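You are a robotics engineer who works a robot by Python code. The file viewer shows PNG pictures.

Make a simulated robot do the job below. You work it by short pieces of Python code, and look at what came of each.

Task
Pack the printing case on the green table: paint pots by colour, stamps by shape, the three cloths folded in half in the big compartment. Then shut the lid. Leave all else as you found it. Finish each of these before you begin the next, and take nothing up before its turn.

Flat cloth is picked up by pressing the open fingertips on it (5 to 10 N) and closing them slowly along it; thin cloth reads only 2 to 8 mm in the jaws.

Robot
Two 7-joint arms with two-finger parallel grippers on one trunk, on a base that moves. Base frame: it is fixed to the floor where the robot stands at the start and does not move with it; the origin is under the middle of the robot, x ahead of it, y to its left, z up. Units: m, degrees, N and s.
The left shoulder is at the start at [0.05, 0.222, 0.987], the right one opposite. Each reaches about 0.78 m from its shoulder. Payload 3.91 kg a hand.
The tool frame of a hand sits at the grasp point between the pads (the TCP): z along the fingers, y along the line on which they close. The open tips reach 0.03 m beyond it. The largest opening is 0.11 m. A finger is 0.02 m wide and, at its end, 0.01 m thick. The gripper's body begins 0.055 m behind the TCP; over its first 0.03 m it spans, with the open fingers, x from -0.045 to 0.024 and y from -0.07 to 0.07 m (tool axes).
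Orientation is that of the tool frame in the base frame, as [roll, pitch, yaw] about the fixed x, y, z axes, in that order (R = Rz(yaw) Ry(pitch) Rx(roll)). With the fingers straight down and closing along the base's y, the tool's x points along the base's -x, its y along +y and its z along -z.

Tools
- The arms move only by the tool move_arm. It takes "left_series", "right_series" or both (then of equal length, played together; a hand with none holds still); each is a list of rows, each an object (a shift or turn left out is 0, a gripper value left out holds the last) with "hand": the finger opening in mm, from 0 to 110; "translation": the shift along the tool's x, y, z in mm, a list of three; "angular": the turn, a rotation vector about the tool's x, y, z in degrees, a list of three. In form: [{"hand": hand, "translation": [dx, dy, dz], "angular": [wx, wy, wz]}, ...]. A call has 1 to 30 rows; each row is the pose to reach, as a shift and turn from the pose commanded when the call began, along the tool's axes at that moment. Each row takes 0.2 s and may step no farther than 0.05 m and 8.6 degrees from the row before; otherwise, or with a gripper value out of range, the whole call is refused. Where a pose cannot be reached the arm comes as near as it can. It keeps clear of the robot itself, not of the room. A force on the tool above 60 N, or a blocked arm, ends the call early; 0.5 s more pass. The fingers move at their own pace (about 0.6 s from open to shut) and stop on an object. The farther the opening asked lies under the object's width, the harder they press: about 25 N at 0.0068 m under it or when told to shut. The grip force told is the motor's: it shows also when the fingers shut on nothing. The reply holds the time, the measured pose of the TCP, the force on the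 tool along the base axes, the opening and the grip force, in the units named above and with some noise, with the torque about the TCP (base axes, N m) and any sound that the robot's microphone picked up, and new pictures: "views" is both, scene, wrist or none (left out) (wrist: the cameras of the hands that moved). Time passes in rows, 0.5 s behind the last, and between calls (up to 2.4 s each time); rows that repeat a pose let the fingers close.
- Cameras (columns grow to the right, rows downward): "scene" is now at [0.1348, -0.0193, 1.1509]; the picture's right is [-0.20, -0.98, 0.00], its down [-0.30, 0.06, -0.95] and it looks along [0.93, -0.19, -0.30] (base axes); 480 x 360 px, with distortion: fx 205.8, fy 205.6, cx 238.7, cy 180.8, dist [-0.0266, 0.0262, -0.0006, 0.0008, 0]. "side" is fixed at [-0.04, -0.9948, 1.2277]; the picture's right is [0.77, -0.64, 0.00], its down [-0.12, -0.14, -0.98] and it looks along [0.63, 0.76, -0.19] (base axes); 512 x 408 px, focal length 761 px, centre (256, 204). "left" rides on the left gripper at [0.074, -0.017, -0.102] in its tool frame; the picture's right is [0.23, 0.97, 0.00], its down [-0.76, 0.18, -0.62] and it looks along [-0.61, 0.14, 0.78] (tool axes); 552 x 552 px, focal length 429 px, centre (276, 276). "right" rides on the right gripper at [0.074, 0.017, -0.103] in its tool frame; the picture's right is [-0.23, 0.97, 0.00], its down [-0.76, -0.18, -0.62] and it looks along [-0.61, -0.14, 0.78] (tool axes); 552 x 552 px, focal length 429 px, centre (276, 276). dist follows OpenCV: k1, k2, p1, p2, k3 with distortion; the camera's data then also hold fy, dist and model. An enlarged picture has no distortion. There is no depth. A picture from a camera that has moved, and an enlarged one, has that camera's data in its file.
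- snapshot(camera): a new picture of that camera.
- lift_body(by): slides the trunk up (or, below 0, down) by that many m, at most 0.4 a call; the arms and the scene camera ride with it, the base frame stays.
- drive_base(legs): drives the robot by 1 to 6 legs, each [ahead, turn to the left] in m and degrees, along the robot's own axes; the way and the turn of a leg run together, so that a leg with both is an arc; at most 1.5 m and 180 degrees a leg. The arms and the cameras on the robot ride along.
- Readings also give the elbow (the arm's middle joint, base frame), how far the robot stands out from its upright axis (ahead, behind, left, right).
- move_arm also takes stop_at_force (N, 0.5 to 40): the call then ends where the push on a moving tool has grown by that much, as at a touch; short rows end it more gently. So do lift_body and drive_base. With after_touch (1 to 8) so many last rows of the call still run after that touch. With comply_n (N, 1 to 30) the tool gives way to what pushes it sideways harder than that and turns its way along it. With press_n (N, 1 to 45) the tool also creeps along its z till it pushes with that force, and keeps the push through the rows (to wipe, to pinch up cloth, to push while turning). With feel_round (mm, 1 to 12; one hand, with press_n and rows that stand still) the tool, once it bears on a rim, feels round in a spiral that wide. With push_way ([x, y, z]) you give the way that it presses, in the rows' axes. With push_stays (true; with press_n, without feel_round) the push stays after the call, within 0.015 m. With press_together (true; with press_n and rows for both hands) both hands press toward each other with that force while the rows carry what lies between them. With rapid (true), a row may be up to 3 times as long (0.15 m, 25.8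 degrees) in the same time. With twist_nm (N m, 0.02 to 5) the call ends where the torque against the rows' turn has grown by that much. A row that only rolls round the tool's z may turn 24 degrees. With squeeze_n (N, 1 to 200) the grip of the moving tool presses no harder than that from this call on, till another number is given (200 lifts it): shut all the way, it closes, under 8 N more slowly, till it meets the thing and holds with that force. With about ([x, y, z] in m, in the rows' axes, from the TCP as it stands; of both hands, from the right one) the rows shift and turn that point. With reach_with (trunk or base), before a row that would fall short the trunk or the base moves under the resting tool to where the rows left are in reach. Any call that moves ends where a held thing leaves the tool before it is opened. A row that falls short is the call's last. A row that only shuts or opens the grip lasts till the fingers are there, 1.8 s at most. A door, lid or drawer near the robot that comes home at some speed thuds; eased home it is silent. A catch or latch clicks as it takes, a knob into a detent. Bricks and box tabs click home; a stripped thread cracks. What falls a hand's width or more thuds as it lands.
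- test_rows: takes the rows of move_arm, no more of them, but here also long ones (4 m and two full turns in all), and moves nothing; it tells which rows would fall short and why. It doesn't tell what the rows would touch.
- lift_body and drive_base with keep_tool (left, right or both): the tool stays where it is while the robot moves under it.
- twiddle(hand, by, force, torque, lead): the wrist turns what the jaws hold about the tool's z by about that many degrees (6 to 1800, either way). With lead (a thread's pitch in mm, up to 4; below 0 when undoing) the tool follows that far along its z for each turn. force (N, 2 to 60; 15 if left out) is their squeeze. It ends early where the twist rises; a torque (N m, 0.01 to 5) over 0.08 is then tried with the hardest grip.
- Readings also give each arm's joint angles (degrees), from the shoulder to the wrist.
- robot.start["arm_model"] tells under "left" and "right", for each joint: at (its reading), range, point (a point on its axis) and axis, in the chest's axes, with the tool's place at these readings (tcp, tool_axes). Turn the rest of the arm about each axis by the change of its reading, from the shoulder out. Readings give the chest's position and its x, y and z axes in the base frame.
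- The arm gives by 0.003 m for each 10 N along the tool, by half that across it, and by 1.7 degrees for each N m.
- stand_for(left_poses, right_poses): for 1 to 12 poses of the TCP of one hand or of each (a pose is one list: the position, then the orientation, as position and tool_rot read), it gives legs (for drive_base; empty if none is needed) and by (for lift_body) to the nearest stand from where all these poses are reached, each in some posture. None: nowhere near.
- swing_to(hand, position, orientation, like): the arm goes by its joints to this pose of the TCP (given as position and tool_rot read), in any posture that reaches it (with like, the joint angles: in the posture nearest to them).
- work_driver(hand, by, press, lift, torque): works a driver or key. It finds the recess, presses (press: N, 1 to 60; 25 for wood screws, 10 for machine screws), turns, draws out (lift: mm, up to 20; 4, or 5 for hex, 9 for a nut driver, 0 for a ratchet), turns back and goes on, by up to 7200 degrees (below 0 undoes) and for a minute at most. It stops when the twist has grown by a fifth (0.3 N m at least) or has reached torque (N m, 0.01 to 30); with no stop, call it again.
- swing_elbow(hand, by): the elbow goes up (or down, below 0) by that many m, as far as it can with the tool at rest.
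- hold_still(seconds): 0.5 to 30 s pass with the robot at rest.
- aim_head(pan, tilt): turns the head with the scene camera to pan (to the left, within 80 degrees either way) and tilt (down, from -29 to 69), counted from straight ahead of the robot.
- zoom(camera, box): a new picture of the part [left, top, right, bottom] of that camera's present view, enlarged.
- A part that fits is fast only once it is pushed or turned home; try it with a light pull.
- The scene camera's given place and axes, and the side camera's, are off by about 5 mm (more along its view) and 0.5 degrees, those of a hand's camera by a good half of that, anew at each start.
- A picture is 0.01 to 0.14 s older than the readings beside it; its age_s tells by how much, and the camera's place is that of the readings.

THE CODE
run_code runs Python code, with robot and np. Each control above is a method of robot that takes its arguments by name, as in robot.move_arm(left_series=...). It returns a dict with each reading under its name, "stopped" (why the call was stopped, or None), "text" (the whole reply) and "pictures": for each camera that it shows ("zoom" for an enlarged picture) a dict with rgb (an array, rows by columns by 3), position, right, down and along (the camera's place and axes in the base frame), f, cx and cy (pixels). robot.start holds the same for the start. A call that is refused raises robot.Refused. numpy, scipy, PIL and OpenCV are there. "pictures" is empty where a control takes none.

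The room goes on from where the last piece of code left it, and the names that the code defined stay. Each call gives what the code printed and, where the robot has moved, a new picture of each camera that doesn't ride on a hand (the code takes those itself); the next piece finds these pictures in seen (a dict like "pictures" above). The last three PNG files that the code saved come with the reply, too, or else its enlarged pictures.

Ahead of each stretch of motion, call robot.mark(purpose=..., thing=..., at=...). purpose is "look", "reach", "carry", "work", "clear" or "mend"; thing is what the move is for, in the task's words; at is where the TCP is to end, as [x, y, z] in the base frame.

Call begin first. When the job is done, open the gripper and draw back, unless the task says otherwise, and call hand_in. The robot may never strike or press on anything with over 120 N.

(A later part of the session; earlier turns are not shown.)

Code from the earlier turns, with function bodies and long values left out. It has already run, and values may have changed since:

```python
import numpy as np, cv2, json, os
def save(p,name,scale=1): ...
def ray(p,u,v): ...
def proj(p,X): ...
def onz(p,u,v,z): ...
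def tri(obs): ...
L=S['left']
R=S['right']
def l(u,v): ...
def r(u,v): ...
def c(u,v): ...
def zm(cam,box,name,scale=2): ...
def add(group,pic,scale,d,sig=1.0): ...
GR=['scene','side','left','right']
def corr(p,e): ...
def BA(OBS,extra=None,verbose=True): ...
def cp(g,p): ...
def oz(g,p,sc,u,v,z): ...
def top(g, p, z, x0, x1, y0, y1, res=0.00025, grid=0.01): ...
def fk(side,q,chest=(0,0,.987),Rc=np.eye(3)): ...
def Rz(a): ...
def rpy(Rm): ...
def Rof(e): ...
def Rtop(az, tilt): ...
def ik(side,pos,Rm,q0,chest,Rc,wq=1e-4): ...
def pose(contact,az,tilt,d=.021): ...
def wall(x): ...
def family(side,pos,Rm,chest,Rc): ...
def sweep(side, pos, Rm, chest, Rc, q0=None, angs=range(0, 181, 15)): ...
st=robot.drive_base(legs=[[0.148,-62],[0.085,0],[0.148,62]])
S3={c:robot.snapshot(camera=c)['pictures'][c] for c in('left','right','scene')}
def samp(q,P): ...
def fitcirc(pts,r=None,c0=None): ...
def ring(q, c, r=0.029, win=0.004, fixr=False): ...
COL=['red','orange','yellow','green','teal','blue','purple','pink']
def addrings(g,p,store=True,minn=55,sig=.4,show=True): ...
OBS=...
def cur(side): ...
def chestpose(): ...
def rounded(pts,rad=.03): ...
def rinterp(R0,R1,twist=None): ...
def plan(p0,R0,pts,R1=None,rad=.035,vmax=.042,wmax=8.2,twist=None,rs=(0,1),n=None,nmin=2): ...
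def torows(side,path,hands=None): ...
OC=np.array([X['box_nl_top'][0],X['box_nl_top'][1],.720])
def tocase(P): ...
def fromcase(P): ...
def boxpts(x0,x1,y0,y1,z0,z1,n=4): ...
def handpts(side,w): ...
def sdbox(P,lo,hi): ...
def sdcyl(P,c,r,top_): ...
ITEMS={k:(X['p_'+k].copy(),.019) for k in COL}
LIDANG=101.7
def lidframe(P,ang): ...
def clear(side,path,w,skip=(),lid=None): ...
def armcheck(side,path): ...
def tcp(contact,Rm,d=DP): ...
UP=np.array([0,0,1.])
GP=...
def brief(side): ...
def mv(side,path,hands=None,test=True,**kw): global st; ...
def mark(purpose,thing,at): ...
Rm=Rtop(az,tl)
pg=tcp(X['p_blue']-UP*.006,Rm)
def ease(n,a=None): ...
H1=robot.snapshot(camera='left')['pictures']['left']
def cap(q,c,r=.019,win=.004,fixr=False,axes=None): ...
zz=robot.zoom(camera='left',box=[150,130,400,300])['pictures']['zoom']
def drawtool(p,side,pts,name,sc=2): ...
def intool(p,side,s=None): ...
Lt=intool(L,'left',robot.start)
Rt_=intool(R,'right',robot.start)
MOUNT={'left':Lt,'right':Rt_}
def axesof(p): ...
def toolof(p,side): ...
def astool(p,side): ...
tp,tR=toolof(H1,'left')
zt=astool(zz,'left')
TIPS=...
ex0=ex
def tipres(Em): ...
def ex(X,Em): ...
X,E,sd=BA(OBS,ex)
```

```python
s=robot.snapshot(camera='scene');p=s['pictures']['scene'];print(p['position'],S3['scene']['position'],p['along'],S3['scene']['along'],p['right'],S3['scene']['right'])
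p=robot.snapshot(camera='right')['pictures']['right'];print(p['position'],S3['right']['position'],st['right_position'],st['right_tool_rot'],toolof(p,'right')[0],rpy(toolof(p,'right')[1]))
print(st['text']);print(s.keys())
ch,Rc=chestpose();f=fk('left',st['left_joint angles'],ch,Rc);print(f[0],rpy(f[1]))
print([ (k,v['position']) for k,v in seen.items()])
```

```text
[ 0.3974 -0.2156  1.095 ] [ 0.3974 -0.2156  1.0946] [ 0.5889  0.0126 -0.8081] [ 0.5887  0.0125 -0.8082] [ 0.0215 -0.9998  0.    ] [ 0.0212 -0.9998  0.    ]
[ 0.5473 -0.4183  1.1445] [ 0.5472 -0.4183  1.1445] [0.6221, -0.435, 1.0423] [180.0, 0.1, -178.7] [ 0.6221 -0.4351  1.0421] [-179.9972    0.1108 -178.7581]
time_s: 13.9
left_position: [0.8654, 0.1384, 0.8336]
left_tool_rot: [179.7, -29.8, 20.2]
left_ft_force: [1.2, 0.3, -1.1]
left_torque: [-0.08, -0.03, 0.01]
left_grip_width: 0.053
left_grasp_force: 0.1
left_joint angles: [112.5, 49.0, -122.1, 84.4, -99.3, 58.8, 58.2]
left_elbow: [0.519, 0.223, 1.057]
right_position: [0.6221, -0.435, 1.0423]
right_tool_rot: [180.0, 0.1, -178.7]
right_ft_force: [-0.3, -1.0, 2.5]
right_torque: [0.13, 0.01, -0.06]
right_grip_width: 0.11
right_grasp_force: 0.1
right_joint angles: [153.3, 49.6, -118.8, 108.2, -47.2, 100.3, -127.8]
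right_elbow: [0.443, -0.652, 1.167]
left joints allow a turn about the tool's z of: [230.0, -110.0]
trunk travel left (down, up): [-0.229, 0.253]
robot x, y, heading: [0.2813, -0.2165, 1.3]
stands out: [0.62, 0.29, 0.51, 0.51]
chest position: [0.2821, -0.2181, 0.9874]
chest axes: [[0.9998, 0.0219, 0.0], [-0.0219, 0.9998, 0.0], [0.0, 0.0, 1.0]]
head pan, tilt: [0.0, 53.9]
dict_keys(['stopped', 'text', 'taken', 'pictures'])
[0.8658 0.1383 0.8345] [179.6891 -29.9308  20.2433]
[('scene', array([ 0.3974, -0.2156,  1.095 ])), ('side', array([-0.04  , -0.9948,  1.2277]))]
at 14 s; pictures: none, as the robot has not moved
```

```python
def snap(side):return robot.snapshot(camera=side)['pictures'][side]
def cur(side):return toolof(snap(side),side)
def capxyz(q,c,r=.019,**kw):
    f=cap(q,c,r,**kw)
    if f is None:return None
    o=q['position'];return o+(f[0]-o)*r/f[1],f[2],f[0]
q=cp('left',H1)
for k in('blue','orange'):print(k,capxyz(q,X['p_'+k]),X['p_'+k])
f=ring(q,X['w_red']);print(f,q['position']+(f[0]-q['position'])*.029/f[1])
ZTOP=.7700
cb=cap(q,X['p_blue']*[1,1,0]+UP*ZTOP)[0]
pg=tcp(cb-UP*.006,Rm)
p0,R0=cur('left')
path=plan(p0,R0,[pg],Rm,vmax=.02)
mv('left',path,54)
mv('left',[cur('left')],0,squeeze_n=15)
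H2=snap('left');save(H2,'a.png',2)
q=cp('left',H2);print(capxyz(q,cb),cb,toolof(H2,'left')[0],pg)
```

```text
blue (array([0.878 , 0.1402, 0.7698]), 90, array([0.878 , 0.1402, 0.7706])) [0.8775 0.1402 0.7706]
orange (array([0.9548, 0.1254, 0.7691]), 77, array([0.9542, 0.1256, 0.7706])) [0.9542 0.1257 0.7706]
(array([0.9166, 0.0349, 0.7471]), np.float64(0.02879201517939228), 71, 0.013081576805505993) [0.9169 0.034  0.7455]
left t 15.2 stop: None pos [0.867, 0.1386, 0.7841] [-179.7, -30.0, 19.9] F [2.4, 2.6, 0.7] w 0.053 0.0 q [106.6, 48.1, -123.2, 83.5, -103.9, 53.9, 61.9] elbow [0.528, 0.22, 1.037] wall 0.181 chest z 0.9874
{"left joints allow a turn about the tool's z of": [230.0, -110.0]}
left t 16.2 stop: None pos [0.8675, 0.1388, 0.7841] [-179.7, -30.0, 19.9] F [2.4, 0.6, -0.1] w 0.0366 15.0 q [106.6, 48.0, -123.2, 83.4, -103.9, 53.8, 61.8] elbow [0.528, 0.22, 1.037] wall 0.181 chest z 0.9874
{"left joints allow a turn about the tool's z of": [230.0, -110.0]}
(array([0.8777, 0.1407, 0.7694]), 78, array([0.8777, 0.1408, 0.77  ])) [0.878  0.1402 0.77  ] [0.8675 0.1366 0.7842] [0.8672 0.1362 0.7839]
at 16 s; pictures: scene, side, a.png
```

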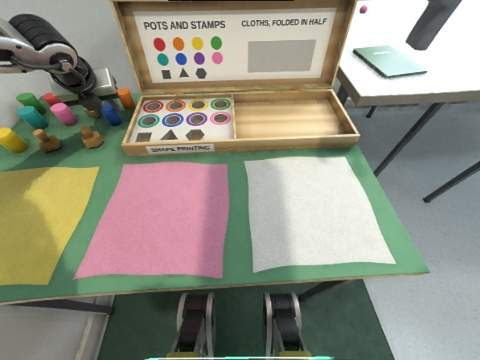

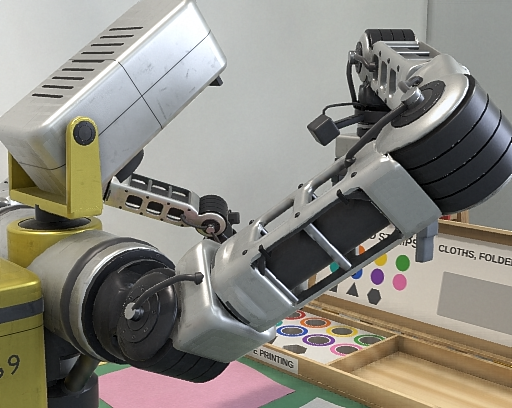

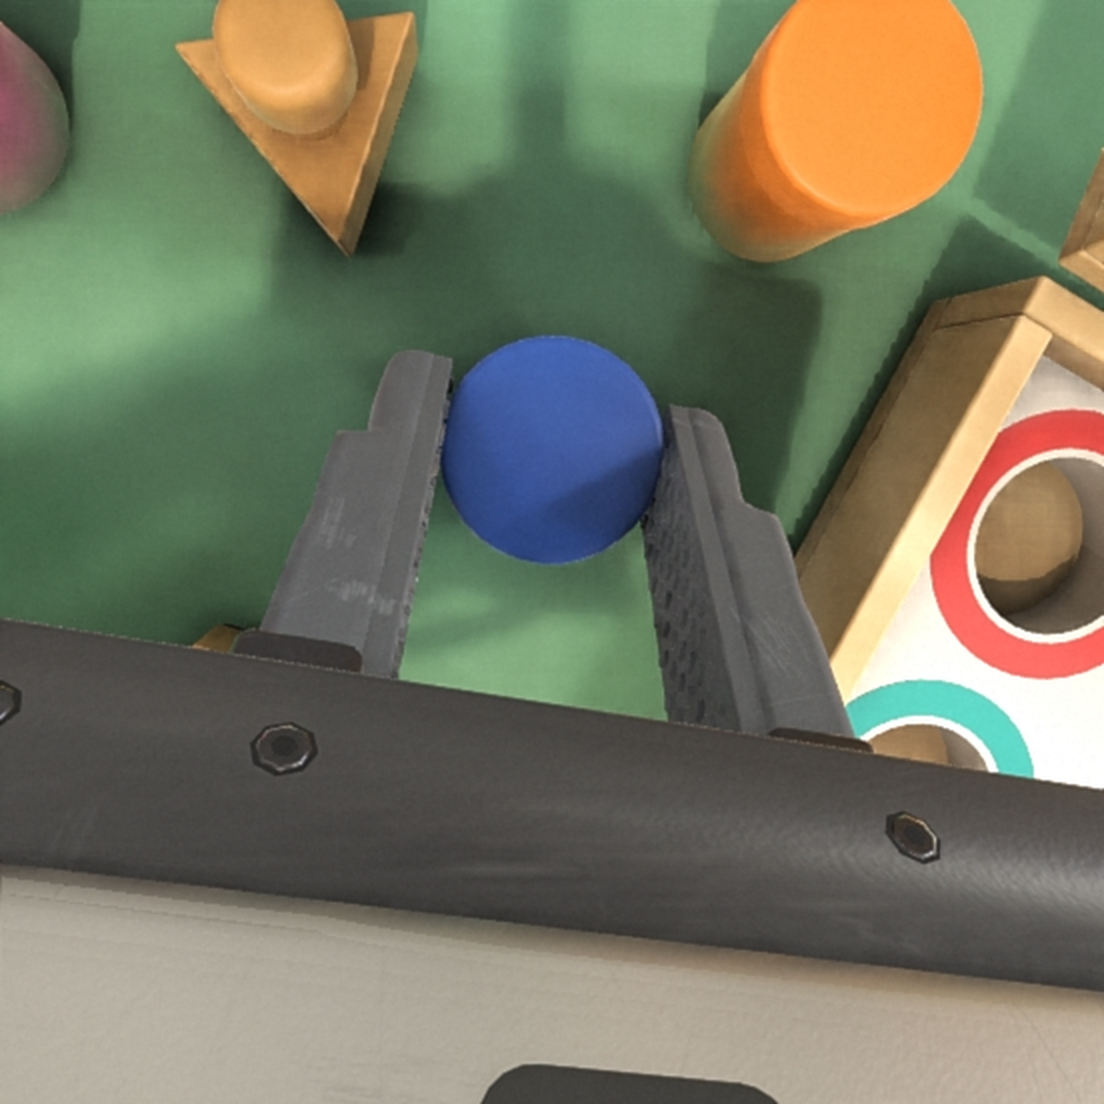

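```python
def hold_model(k,c):
    P=snap('left');q=cp('left',P);p0,R0=toolof(P,'left');f=cap(q,c*[1,1,0]+UP*ZTOP)
    return dict(k=k,top=R0.T@(f[0]-p0),ax=R0.T@UP,R=R0,az=np.degrees(np.arctan2(R0[1,2],R0[0,2])))
HOV=.032
def carry(h,az2,lift=.064,via=()):
    p0,R0=cur('left');R2=Rz(az2-h['az'])@h['R']
    pe=X['w_'+h['k']]*[1,1,0]+UP*(ZTOP+HOV)-R2@h['top']
    z=p0[2]+lift
    path=plan(p0,R0,[p0+UP*lift]+[[v[0],v[1],z] for v in via]+[[pe[0],pe[1],z],pe],R2,rad=.022,rs=(.15,.85),vmax=.04)
    return path,pe
h=hold_model('blue',cb);print(h)
path,pe=carry(h,-10)
print(len(path),armcheck('left',path),clear('left',path,.038,('blue',)))
mark('carry','blue paint pot',pe-UP*(HOV-.006))
mv('left',path)
H3=snap('left');save(H3,'a.png',2)
addrings('left',H3,store=False,minn=25)
q=cp('left',H3);p0,R0=toolof(H3,'left');c=p0+R0@h['top'];print(c,capxyz(q,c),X['w_blue'],R0@h['ax'])
```

```text
{'k': 'blue', 'top': array([ 0.0024, -0.0004,  0.0178]), 'ax': array([ 0.5011, -0.0013, -0.8654]), 'R': array([[ 0.8133,  0.3424,  0.4705],
       [ 0.2957, -0.9396,  0.1726],
       [ 0.5011, -0.0013, -0.8654]]), 'az': np.float64(20.150810181360324)}
9 wrist max 0.462, worst elbow-wall 0.168 [('fing-orange', 36, 0), ('fing-case', 37, 0), ('fing-tri', 38, 0), ('fing-tri_b', 39, 0)]
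left t 18.4 stop: None pos [0.8467, -0.0296, 0.8148] [-179.5, -29.8, -10.5] F [1.3, 0.7, -1.4] w 0.0366 14.6 q [109.1, 38.6, -118.4, 94.6, -99.6, 51.8, 49.8] elbow [0.557, 0.182, 1.058] wall 0.221 chest z 0.9873
{"left joints allow a turn about the tool's z of": [220.0, -120.0]}
left red [-0.56  0.2 ] 28.83 78 0.03
left orange [-0.8   0.06] 28.82 77 0.02
left yellow [-0.75  0.16] 28.81 75 0.01
left green [-0.96  0.51] 28.73 43 0.03
left teal [-0.78  0.02] 28.75 68 0.04
left blue [-0.77  0.04] 28.81 44 0.09
left purple [-0.73  0.31] 28.74 66 0.05
left pink [-0.72  0.41] 28.74 57 0.05
[ 0.8571 -0.0334  0.8005] (array([ 0.8571, -0.0333,  0.8004]), 59, array([ 0.8571, -0.0332,  0.8005])) [ 0.858  -0.0332  0.7471] [ 0.0022 -0.0042  1.    ]
at 18 s; pictures: scene, side, a.png
```

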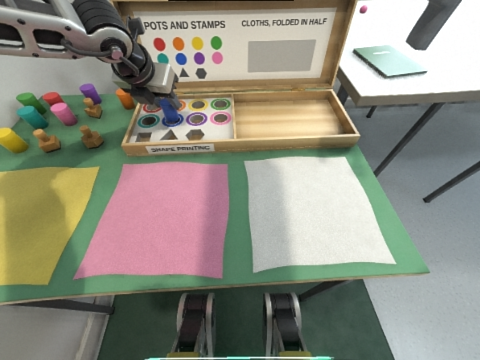

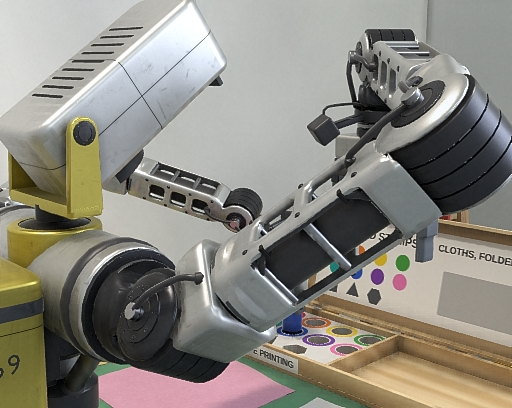

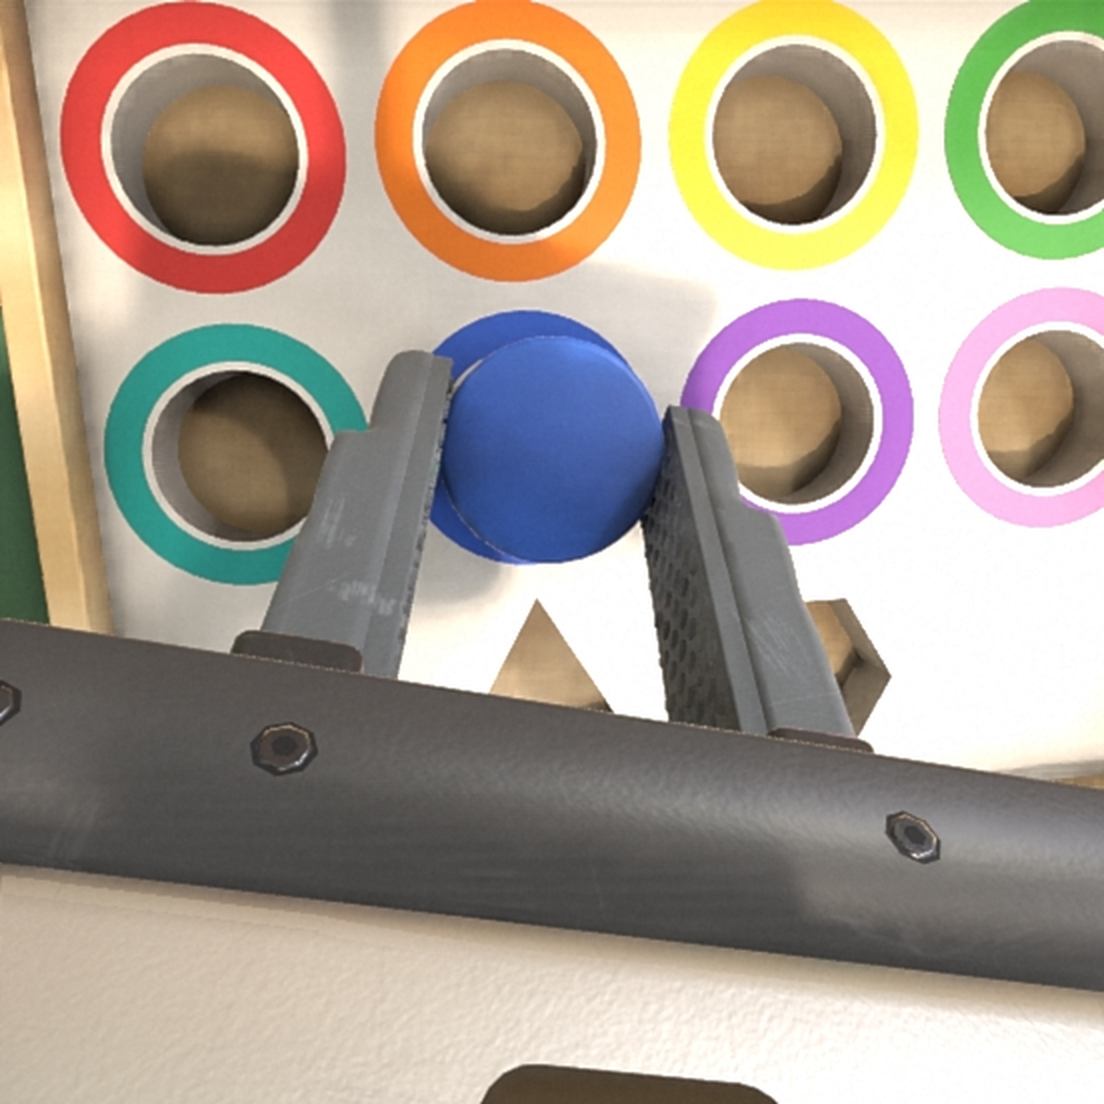

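```python
WELL={k:X['w_'+k]*[1,1,0]+UP*.7460 for k in COL}
def welloff(P,k,verbose=True):
    q=cp('left',P);A=[];W=[]
    for j in COL:
        f=ring(q,WELL[j])
        if f and f[2]>=28 and abs(f[1]-.0289)<.0004:
            A.append(f[0]-WELL[j]);W.append(f[2]**2/(.04+np.linalg.norm(WELL[j]-WELL[k]))**2)
    A=np.array(A);m=np.average(A,0,W)
    if verbose:print('rings',len(A),'off',m[:2]*1000,'spread',np.abs(A-m).max(0)[:2]*1000)
    return m
def align(h):
    P=snap('left');q=cp('left',P);p0,R0=toolof(P,'left');c=p0+R0@h['top'];f=cap(q,c,fixr=True)
    print('in hand slip mm',(f[0]-c)*1000,f[2]);ax=R0@h['ax']
    bot=f[0]-ax*.05;d=(WELL[h['k']]+welloff(P,h['k'])-bot)*[1,1,0]
    print('bottom z %.4f'%bot[2],'axis',ax,'correction mm',d[:2]*1000)
    return p0,R0,d,bot,P
def insert(p0,R0,d,bot,zfloor=.7255):
    dz=bot[2]-zfloor+.002
    pre=max(bot[2]-.7485,0)
    path=[(p0+d-UP*pre,R0)]+[(p0+d-UP*z,R0) for z in np.linspace(pre,dz,6)[1:]]
    mv('left',path,stop_at_force=6)
    p1,R1=cur('left');print('went down mm',(p0-p1)[2]*1000,'bottom z',bot[2]-(p0-p1)[2])
    return bot[2]-(p0-p1)[2]
p0,R0,d,bot,P=align(h)
insert(p0,R0,d,bot)
H4=snap('left');save(H4,'a.png',2)
```

```text
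in hand slip mm [-0.0656  0.159   0.    ] 60
rings 8 off [-0.6497  0.0185] spread [0.3671 0.47  ]
bottom z 0.7505 axis [ 0.0022 -0.0042  1.    ] correction mm [ 0.4221 -0.1901]
left t 20.4 stop: stopped in row 6 (left hand): the force on the tool changed by as much as was asked; the commanded pose now lies on the row's line, as far along as the tool got pos [0.8478, -0.0296, 0.7921] [-179.4, -29.9, -10.5] F [1.1, 1.5, -0.3] w 0.0366 14.5 q [106.4, 38.1, -119.0, 94.0, -102.6, 49.9, 51.6] elbow [0.561, 0.18, 1.047] wall 0.223 chest z 0.9872
{"left joints allow a turn about the tool's z of": [220.0, -120.0], 'stopped in row 6 (left hand)': "the force on the tool changed by as much as was asked; the commanded pose now lies on the row's line, as far along as the tool got"}
went down mm 22.728608393887797 bottom z 0.7278126208976575
at 20 s; pictures: scene, side, a.png
```

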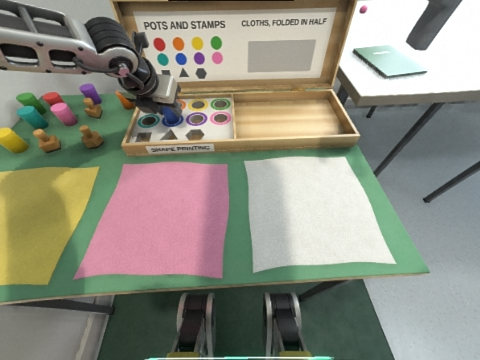

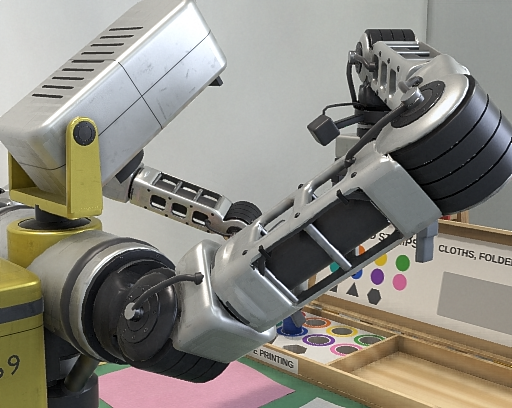

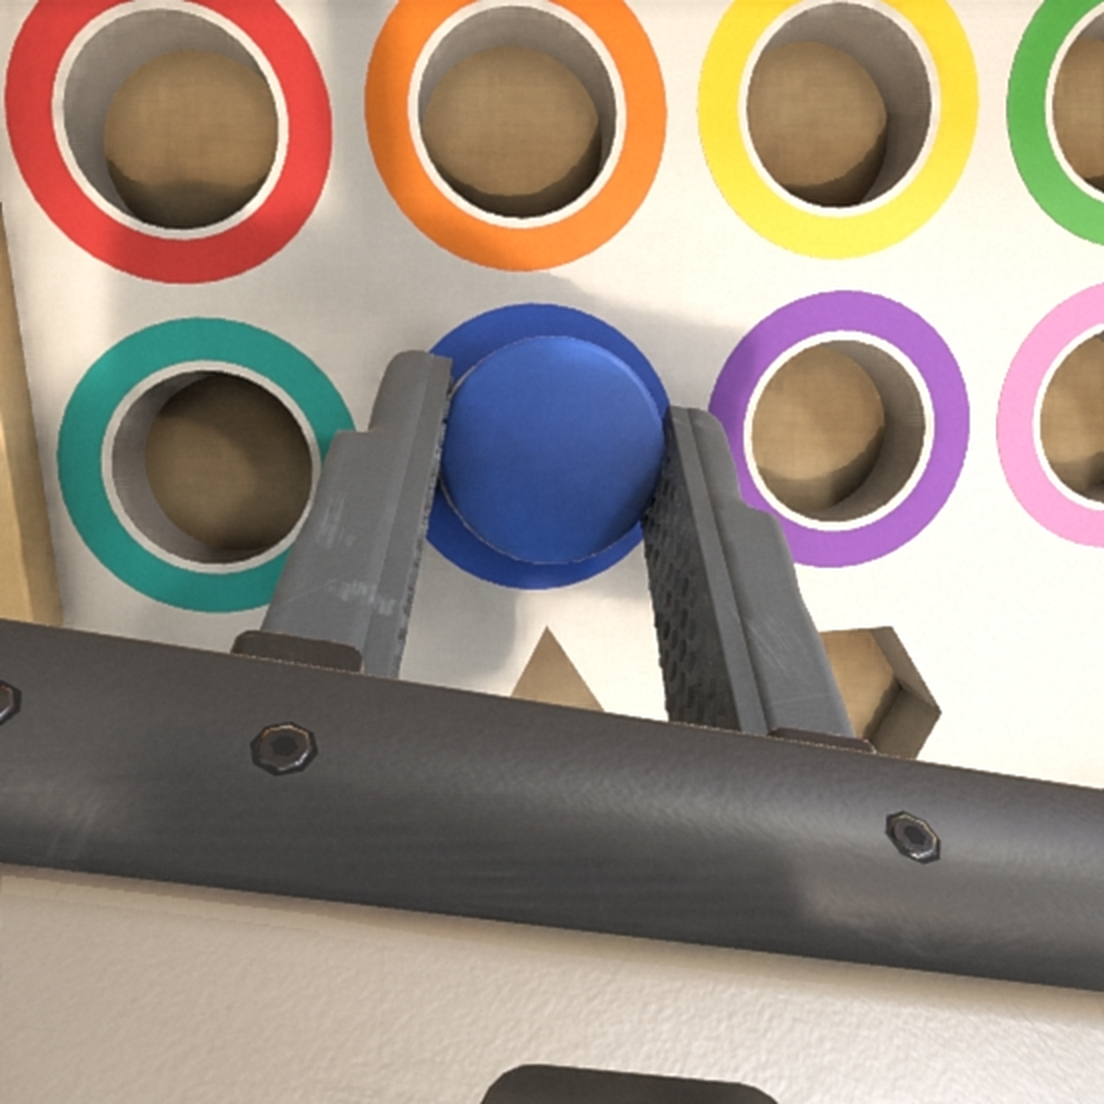

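```python
POT={k:X['p_'+k]*[1,1,0]+UP*ZTOP for k in COL}
for k in COL:ITEMS[k]=(POT[k].copy(),.019)
for k in('sq','hex','tri'):ITEMS[k]=(X['k_'+k].copy(),.010);ITEMS[k+'_b']=(X['k_'+k]-[0,0,.027],.024)
OC=OC+[.0005,-.0022,0.0005]
def release(k,w=48):
    ITEMS[k]=(WELL[k]*[1,1,0]+UP*.777,.019)
    p0,R0=cur('left');mark('clear',k+' paint pot',p0+UP*.03)
    mv('left',[(p0,R0)],w,test=False)
def reach(k,w=52,zt=.828,via=(),go=True):
    az,tl,_=GP[k];Rm=Rtop(az,tl);pg=tcp(POT[k]-UP*.0062,Rm);p0,R0=cur('left')
    path=plan(p0,R0,[[p0[0],p0[1],zt]]+[[v[0],v[1],zt] for v in via]+[[pg[0],pg[1],zt],pg],Rm,rad=.02,rs=(.12,.85),vmax=.04)
    path=path[:-1]+[((path[-2][0]+3*pg)/4,Rm),(pg,Rm)] if np.linalg.norm(path[-2][0]-pg)>.012 else path
    dense=[(a[0]*(1-t)+b[0]*t,b[1]) for a,b in zip([(p0,R0)]+path[:-1],path) for t in(.33,.66,1)]
    print(len(path),armcheck('left',path),clear('left',dense[3:],w/1000))
    if not go:return
    mark('reach',k+' paint pot',pg)
    mv('left',path,[None]*3+[w]*(len(path)-3))
    P=snap('left');q=cp('left',P);p1,R1=toolof(P,'left');f=capxyz(q,POT[k])
    print('cap in tool mm',R1.T@(f[2]-UP*.0062-p1)*1000,'z',f[0][2],f[1]);POT[k]=f[2]
    for j in COL:
        if j!=k and ITEMS[j][0][1]>.1:
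            g=cap(q,POT[j])
            if g and g[2]>50 and abs(g[1]-.019)<.0004:print('  seen',j,(g[0]-POT[j])*1000);POT[j]=g[0]
    save(P,'a.png',1.5)
release('blue');reach('orange',51)
```

```text
left t 21.0 stop: None pos [0.8471, -0.0298, 0.7921] [-179.4, -29.9, -10.5] F [2.0, 2.1, -1.4] w 0.0476 0.0 q [106.4, 38.2, -119.0, 94.2, -102.7, 49.9, 51.8] elbow [0.561, 0.181, 1.047] wall 0.222 chest z 0.9873
{"left joints allow a turn about the tool's z of": [220.0, -120.0]}
9 wrist max 0.530, worst elbow-wall 0.191 [('fing-blue', 6, 0), ('fing-orange', 7, 19), ('fing-lid', 9, 17), ('fing-case', 12, 23)]
left t 23.3 stop: None pos [0.9419, 0.1304, 0.7818] [-179.6, -34.9, -12.0] F [0.1, 2.4, -1.6] w 0.0506 0.1 q [94.5, 42.1, -110.5, 58.2, -79.0, 42.2, 1.7] elbow [0.556, 0.196, 0.998] wall 0.207 chest z 0.9867
{"left joints allow a turn about the tool's z of": [170.0, -180.0]}
cap in tool mm [-0.0877 -0.2083 21.7465] z 0.7702177483261261 88
at 23 s; pictures: scene, side, a.png
```

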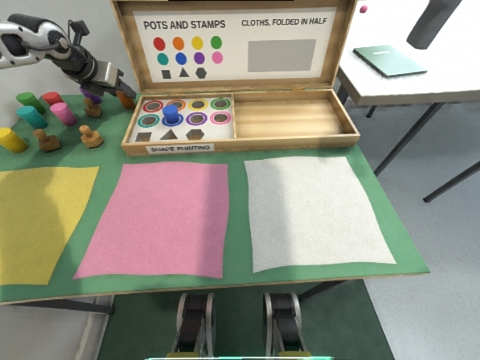

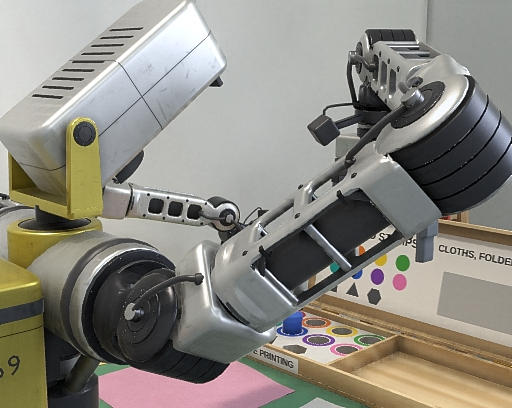

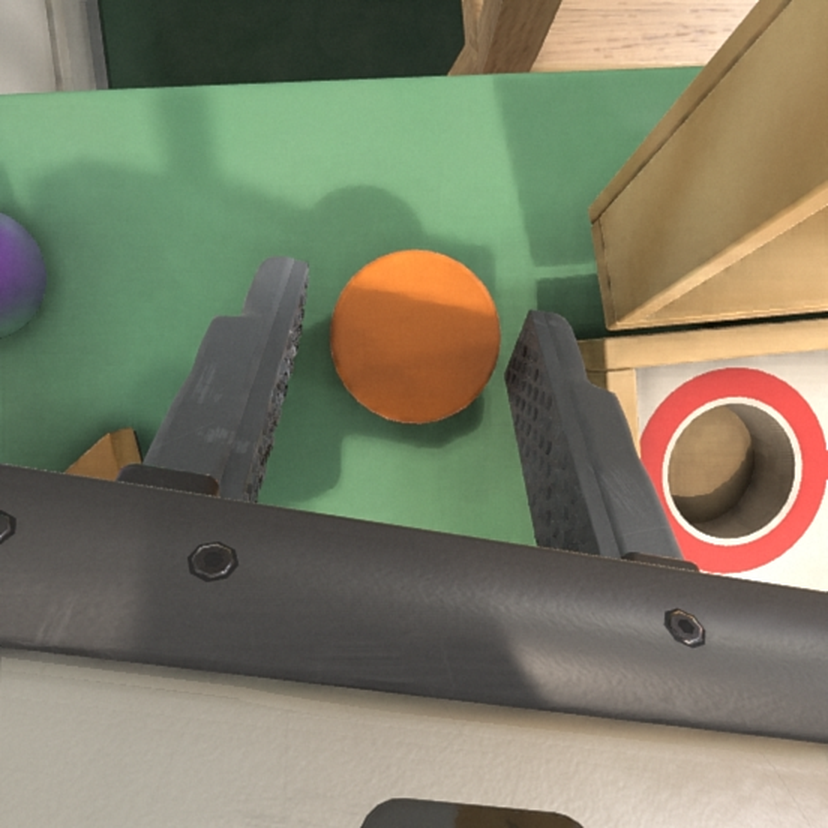

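```python
def densify(path,side='left'):
    return [(a[0]*(1-t)+b[0]*t,b[1]) for a,b in zip([cur(side)]+path[:-1],path) for t in(.33,.66,1)]
def heldclear(h,path,r=.019):
    t=np.radians(np.arange(0,360,30));R0=h['R'];pts=np.array([h['top']+R0.T@[r*np.cos(a),r*np.sin(a),z] for a in t for z in(0,-.025,-.05)])
    best={}
    for i,(p,Rm) in enumerate(path):
        P=pts@Rm.T+p;Q=tocase(P)
        d=dict(lid=sdbox(lidframe(P,LIDANG),[0,-.57,0],[.205,0,.035]).min(),wall=(wall(P[:,0])-P[:,1]).min(),
          case=min(sdbox(Q,lo,hi).min() for lo,hi in[([0,-.57,0],[.008,0,.037]),([.197,-.57,0],[.205,0,.037]),([0,-.008,0],[.205,0,.037]),([0,-.271,0],[.205,-.264,.037])]))
        for k,(c_,r_) in ITEMS.items():
            if not k.startswith(h['k']):d[k]=sdcyl(P,c_,r_,c_[2]).min()
        for k,v in d.items():
            if v<best.get(k,(9,))[0]:best[k]=(v,i)
    return [('held-'+k,round(v*1000),i) for k,(v,i) in sorted(best.items(),key=lambda x:x[1][0])[:3]]
def grip():
    mv('left',[cur('left')],0,squeeze_n=15,test=False)
def carry_pot(k,via=(),lift=.068):
    global h
    h=hold_model(k,POT[k]);path,pe=carry(h,GP[k][2],lift=lift,via=via);dn=densify(path)
    c1=clear('left',dn,.038,(k,));c2=heldclear(h,dn);print(len(path),armcheck('left',path),c1,c2)
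    assert c1[0][1]>=7 and c2[0][1]>=7
    mark('carry',k+' paint pot',pe-UP*(HOV-.007))
    mv('left',path)
HOV=.033
grip();carry_pot('orange',via=[(.90,.095)])
p0,R0,d,bot,P=align(h);save(P,'a.png',1.5)
```

```text
left t 24.0 stop: None pos [0.9419, 0.1308, 0.7822] [179.9, -35.0, -11.8] F [-0.4, 0.6, -2.1] w 0.0369 10.1 q [94.3, 42.2, -110.1, 58.0, -78.6, 42.2, 1.2] elbow [0.556, 0.196, 0.997] wall 0.207 chest z 0.9867
{"left joints allow a turn about the tool's z of": [170.0, -180.0]}
9 wrist max 0.530, worst elbow-wall 0.178 [('fing-lid', 15, 6), ('fing-case', 19, 0), ('body-tri', 35, 0), ('fing-table', 36, 0)] [('held-case', 11, 25), ('held-lid', 19, 25), ('held-blue', 26, 24)]
left t 26.9 stop: None pos [0.9091, -0.0245, 0.8149] [-179.8, -35.2, -10.1] F [1.1, 1.2, -1.9] w 0.0367 14.5 q [104.3, 33.5, -116.4, 80.0, -98.7, 45.8, 42.8] elbow [0.576, 0.16, 1.042] wall 0.245 chest z 0.9872
{"left joints allow a turn about the tool's z of": [210.0, -130.0]}
in hand slip mm [0.0683 0.0694 0.    ] 65
rings 6 off [-0.8614 -0.4661] spread [0.3966 0.7175]
bottom z 0.7528 axis [-0.0035 -0.0037  1.    ] correction mm [-0.2514 -0.5381]
at 27 s; pictures: scene, side, a.png
```

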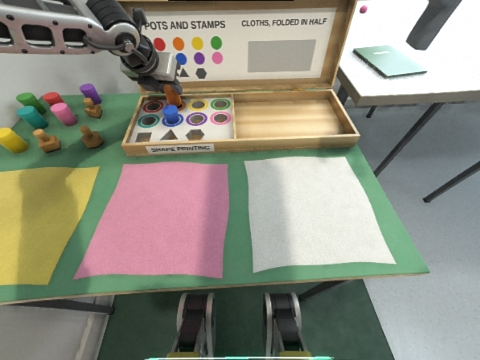

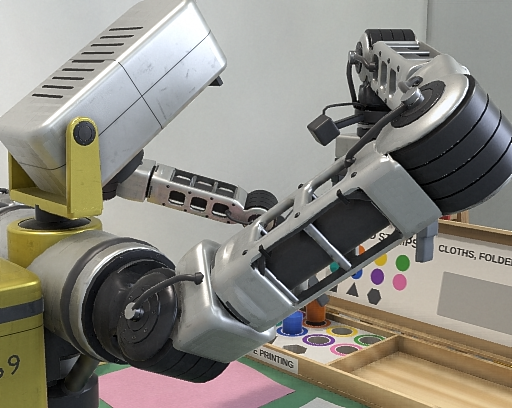

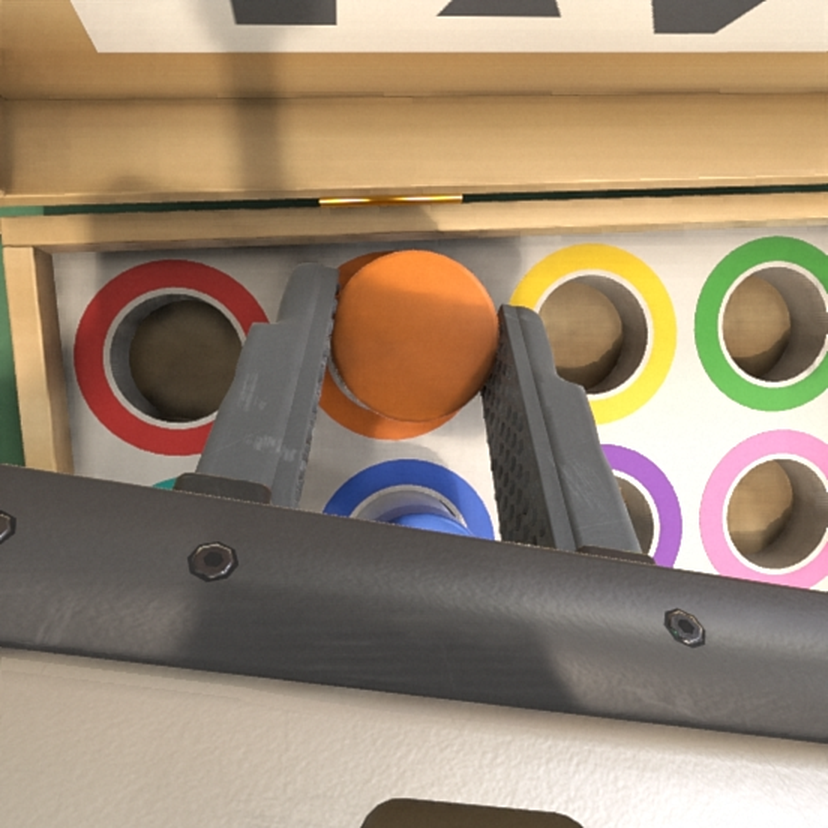

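```python
def reach(k,w=52,zt=.83,via=(),go=True,minc=5):
    az,tl,_=GP[k];Rm=Rtop(az,tl);pg=tcp(POT[k]-UP*.0062,Rm);p0,R0=cur('left')
    path=plan(p0,R0,[[p0[0],p0[1],zt]]+[[v[0],v[1],zt] for v in via]+[[pg[0],pg[1],zt],pg],Rm,rad=.02,rs=(.12,.85),vmax=.04)
    path=path[:-1]+[((path[-2][0]+3*pg)/4,Rm),(pg,Rm)] if np.linalg.norm(path[-2][0]-pg)>.012 else path
    dn=densify(path);c1=clear('left',dn[4:],w/1000)
    print(len(path),armcheck('left',path),c1)
    if not go:return
    assert c1[0][1]>=minc
    mark('reach',k+' paint pot',pg)
    mv('left',path,[None]*3+[w]*(len(path)-3))
    P=snap('left');q=cp('left',P);p1,R1=toolof(P,'left');f=capxyz(q,POT[k])
    print('cap in tool mm',R1.T@(f[2]-UP*.0062-p1)*1000,'z',f[0][2],f[1]);POT[k]=f[2]
    for j in COL:
        if j!=k and ITEMS[j][0][1]>.1:
            g=cap(q,POT[j])
            if g and g[2]>50 and abs(g[1]-.019)<.0004:print('  seen',j,(g[0]-POT[j])*1000);POT[j]=g[0]
    save(P,'a.png',1.5)
zb=insert(p0,R0,d,bot,.726)
assert zb<.7295
GP['pink']=(40,30,-10)
release('orange');reach('pink',52)
```

```text
left t 28.4 stop: None pos [0.9099, -0.0251, 0.79] [-179.9, -35.4, -10.1] F [-1.2, 2.5, 2.7] w 0.0367 14.9 q [101.5, 33.0, -117.1, 79.3, -101.6, 43.2, 44.8] elbow [0.58, 0.158, 1.03] wall 0.247 chest z 0.9874
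{"left joints allow a turn about the tool's z of": [210.0, -130.0]}
went down mm 24.78675348901205 bottom z 0.7279683205306802
left t 30.0 stop: None pos [0.91, -0.0251, 0.7891] [-180.0, -35.0, -10.0] F [-0.7, 0.8, -1.4] w 0.0477 0.0 q [101.4, 32.9, -116.9, 79.0, -100.9, 43.5, 44.2] elbow [0.58, 0.157, 1.03] wall 0.248 chest z 0.9872
{"left joints allow a turn about the tool's z of": [210.0, -130.0]}
12 wrist max 0.505, worst elbow-wall 0.157 [('fing-pink', 7, 30), ('fing-tri_b', 12, 31), ('fing-orange', 12, 0), ('fing-tri', 16, 31)]
left t 32.7 stop: None pos [0.8626, 0.2624, 0.781] [-179.8, -30.2, 40.2] F [3.4, 0.3, 0.9] w 0.0517 0.1 q [104.2, 52.2, -123.4, 69.4, -101.7, 56.4, 63.6] elbow [0.515, 0.234, 1.025] wall 0.166 chest z 0.9873
{"left joints allow a turn about the tool's z of": [230.0, -110.0]}
cap in tool mm [ 3.566   2.0438 22.062 ] z 0.7692117461299461 90
  seen teal [0.6496 0.8034 0.    ]
at 33 s; pictures: scene, side, a.png
```

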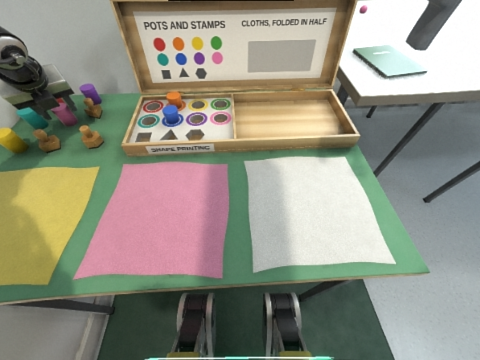

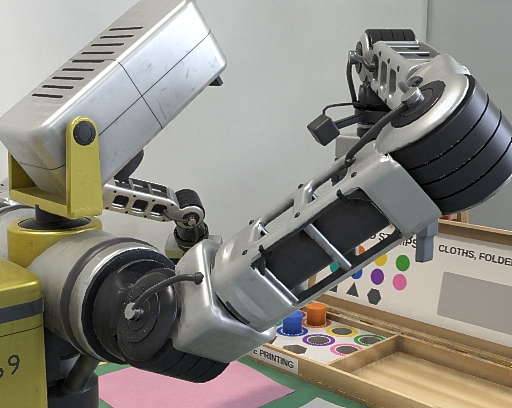

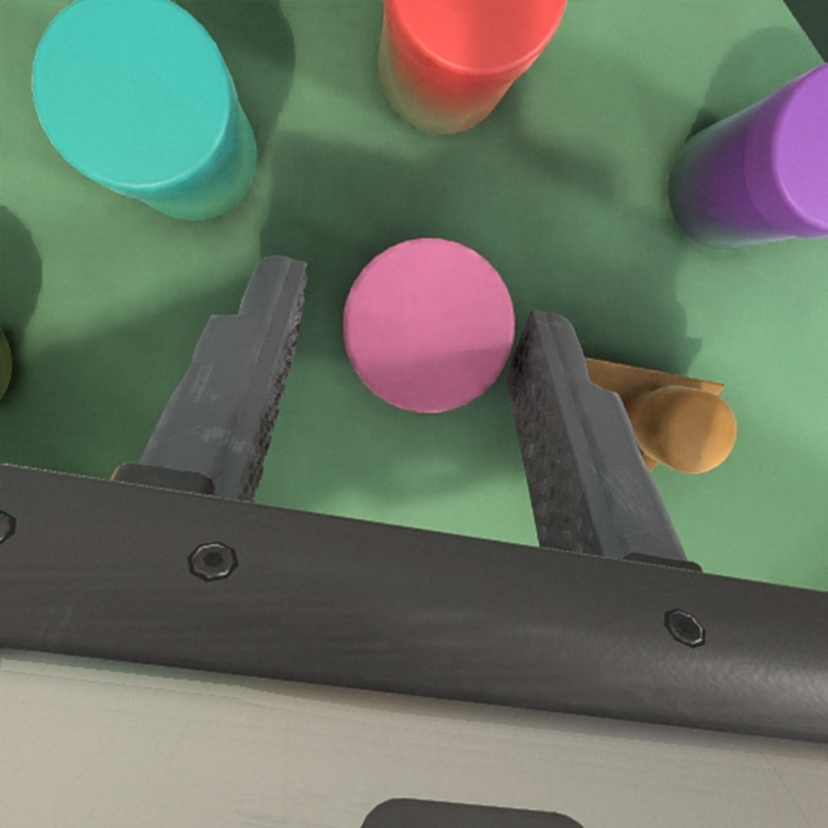

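```python
def grip(k,target=None):
    p0,R0=cur('left');pg=tcp(POT[k]-UP*.0062,R0) if target is None else target
    e=R0.T@(pg-p0)
    if abs(e[0])>.002 or abs(e[1])>.0013 or abs(e[2])>.0025:
        mv('left',[(pg,R0),(pg,R0)],[None,0],squeeze_n=15,test=False)
    else:mv('left',[(p0,R0)],0,squeeze_n=15,test=False)
grip('pink');carry_pot('pink',via=[(.835,.19),(.825,0)])
p0,R0,d,bot,P=align(h);save(P,'a.png',1.5);print(h['top'])
```

```text
left t 33.8 stop: None pos [0.8665, 0.2621, 0.7842] [-179.7, -30.2, 40.0] F [2.3, -0.1, -0.1] w 0.0367 13.5 q [104.1, 51.5, -123.1, 68.3, -101.1, 56.7, 62.8] elbow [0.518, 0.232, 1.025] wall 0.168 chest z 0.9873
{"left joints allow a turn about the tool's z of": [230.0, -110.0]}
15 wrist max 0.506, worst elbow-wall 0.148 [('fing-tri_b', 19, 0), ('fing-tri', 22, 0), ('fing-teal', 25, 0), ('fing-case', 29, 44)] [('held-blue', 10, 29), ('held-case', 13, 43), ('held-tri_b', 25, 0)]
left t 37.2 stop: None pos [0.8561, -0.1576, 0.8169] [-179.8, -30.1, -10.1] F [0.7, 1.9, 0.2] w 0.0367 13.4 q [106.1, 18.4, -114.2, 85.0, -100.0, 55.9, 61.7] elbow [0.605, 0.088, 1.059] wall 0.319 chest z 0.9872
{"left joints allow a turn about the tool's z of": [230.0, -110.0]}
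in hand slip mm [ 0.0805 -0.0686  0.    ] 58
rings 5 off [-1.1635 -0.7082] spread [0.225  0.2343]
bottom z 0.7528 axis [0.0009 0.0021 1.    ] correction mm [-1.0145  0.4245]
[ 0.0031 -0.0004  0.018 ]
at 37 s; pictures: scene, side, a.png
```

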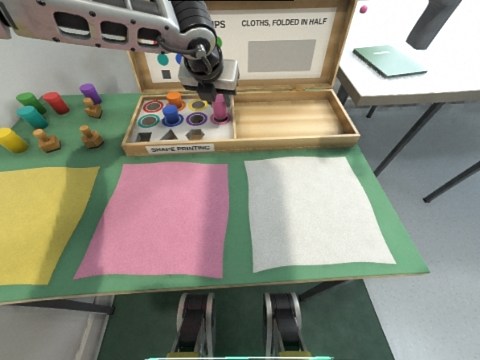

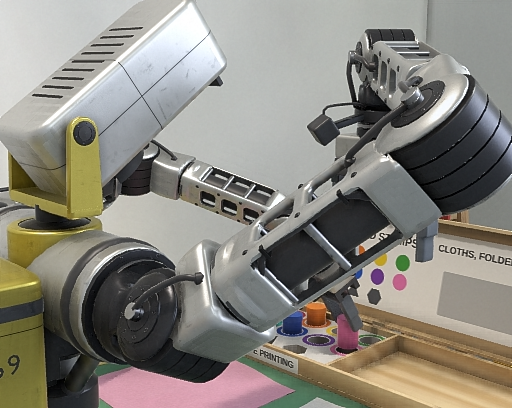

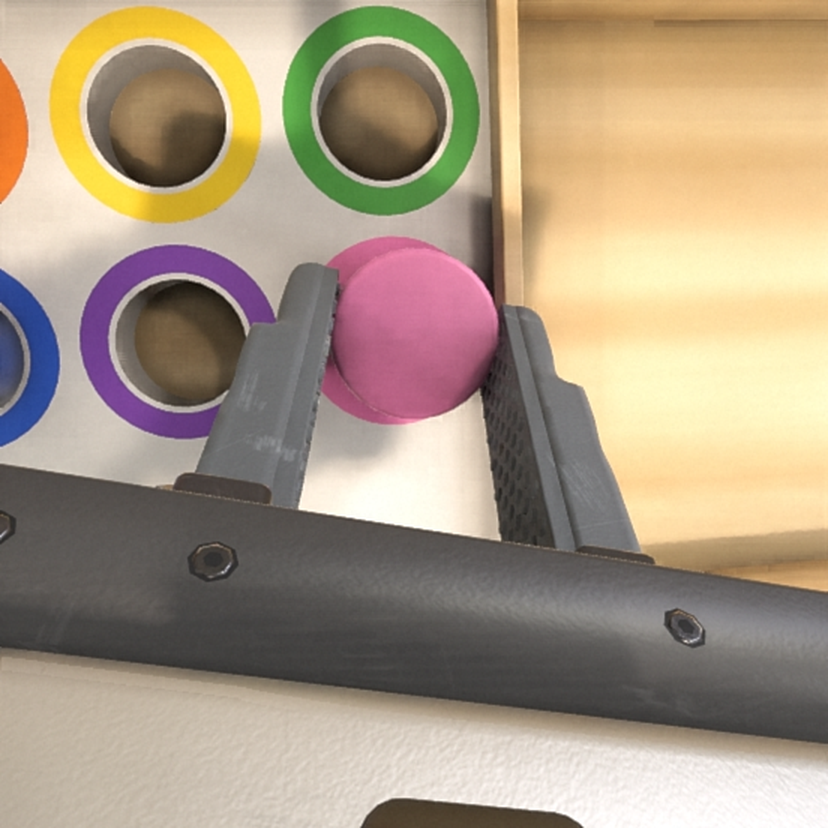

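```python
BIAS=np.array([-.0004,0,0])
zb=insert(p0,R0,d+BIAS,bot,.726)
assert zb<.7295
release('pink',47)
for g in [(85,25,-10),(75,30,-10),(70,20,-10)]:
    GP['yellow']=g;reach('yellow',54,go=False,zt=.835)
save(snap('left'),'a.png',1.5)
```

```text
left t 38.7 stop: None pos [0.855, -0.1565, 0.792] [-179.8, -30.4, -10.1] F [-2.1, 2.4, 3.3] w 0.0367 13.9 q [103.5, 18.2, -115.4, 85.1, -103.4, 53.9, 63.9] elbow [0.608, 0.087, 1.046] wall 0.320 chest z 0.9873
{"left joints allow a turn about the tool's z of": [230.0, -110.0]}
went down mm 24.953006522278166 bottom z 0.7278864367451443
left t 39.7 stop: None pos [0.855, -0.1567, 0.7919] [-179.8, -30.4, -10.1] F [-1.0, 1.3, -2.1] w 0.0467 0.1 q [103.5, 18.3, -115.4, 85.3, -103.6, 53.9, 64.1] elbow [0.608, 0.087, 1.046] wall 0.320 chest z 0.9871
{"left joints allow a turn about the tool's z of": [230.0, -110.0]}
19 wrist max 0.499, worst elbow-wall 0.132 [('fing-yellow', 8, 52), ('fing-pink', 13, 0), ('fing-blue', 25, 9), ('fing-teal', 29, 52)]
18 wrist max 0.476, worst elbow-wall 0.122 [('fing-yellow', 8, 47), ('fing-pink', 15, 0), ('fing-blue', 26, 8), ('fing-teal', 30, 45)]
18 wrist max 0.495, worst elbow-wall 0.121 [('fing-yellow', 8, 47), ('body-wall', 11, 45), ('fing-pink', 15, 0), ('fing-blue', 25, 8)]
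at 40 s; pictures: scene, side, a.png
```

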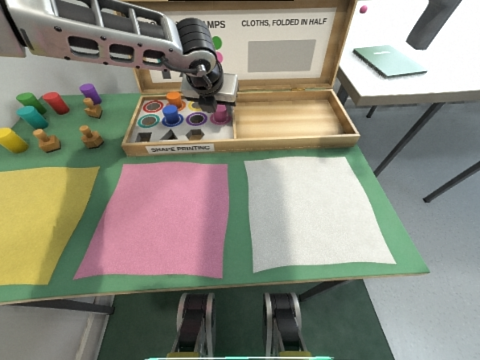

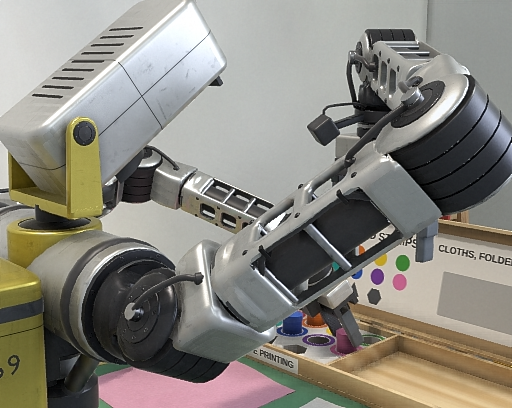

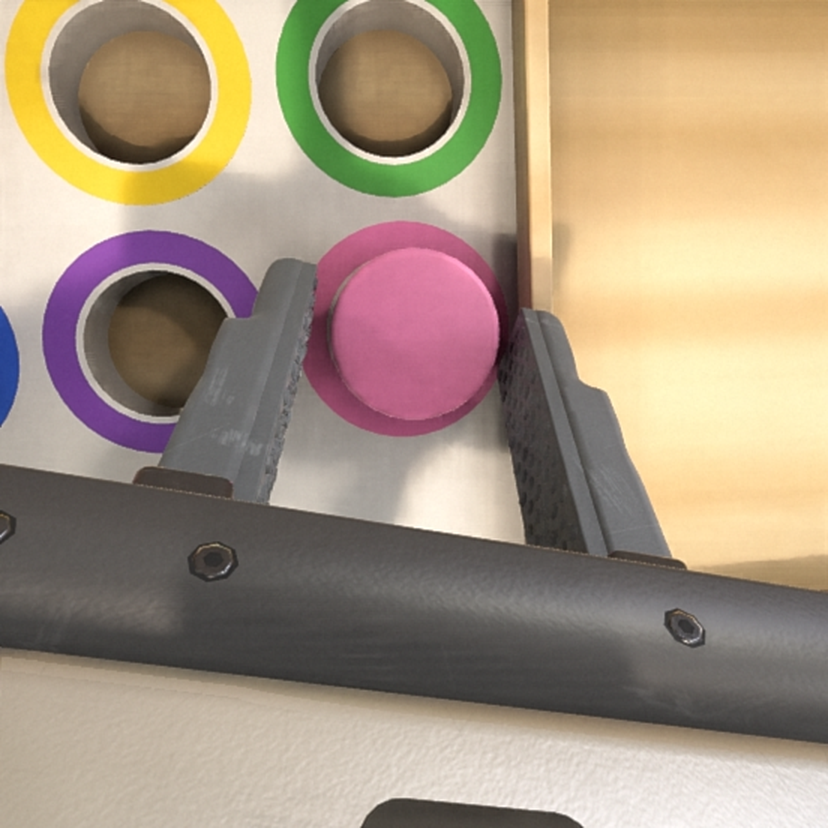

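```python
GP['yellow']=(82,28,0);reach('yellow',54,zt=.835)
```

```text
18 wrist max 0.489, worst elbow-wall 0.129 [('fing-yellow', 8, 49), ('fing-pink', 14, 0), ('fing-blue', 25, 8), ('fing-teal', 29, 49)]
left t 43.7 stop: None pos [0.7677, 0.3312, 0.7819] [-179.5, -28.2, 81.7] F [1.2, 0.9, 1.6] w 0.0537 0.0 q [105.5, 61.2, -121.7, 74.0, -106.6, 77.0, 96.9] elbow [0.477, 0.261, 1.02] wall 0.136 chest z 0.9879
{"left joints allow a turn about the tool's z of": [270.0, -70.0]}
cap in tool mm [ 0.3772 -0.2696 20.7446] z 0.7699449080074946 89
at 44 s; pictures: scene, side, a.png
```

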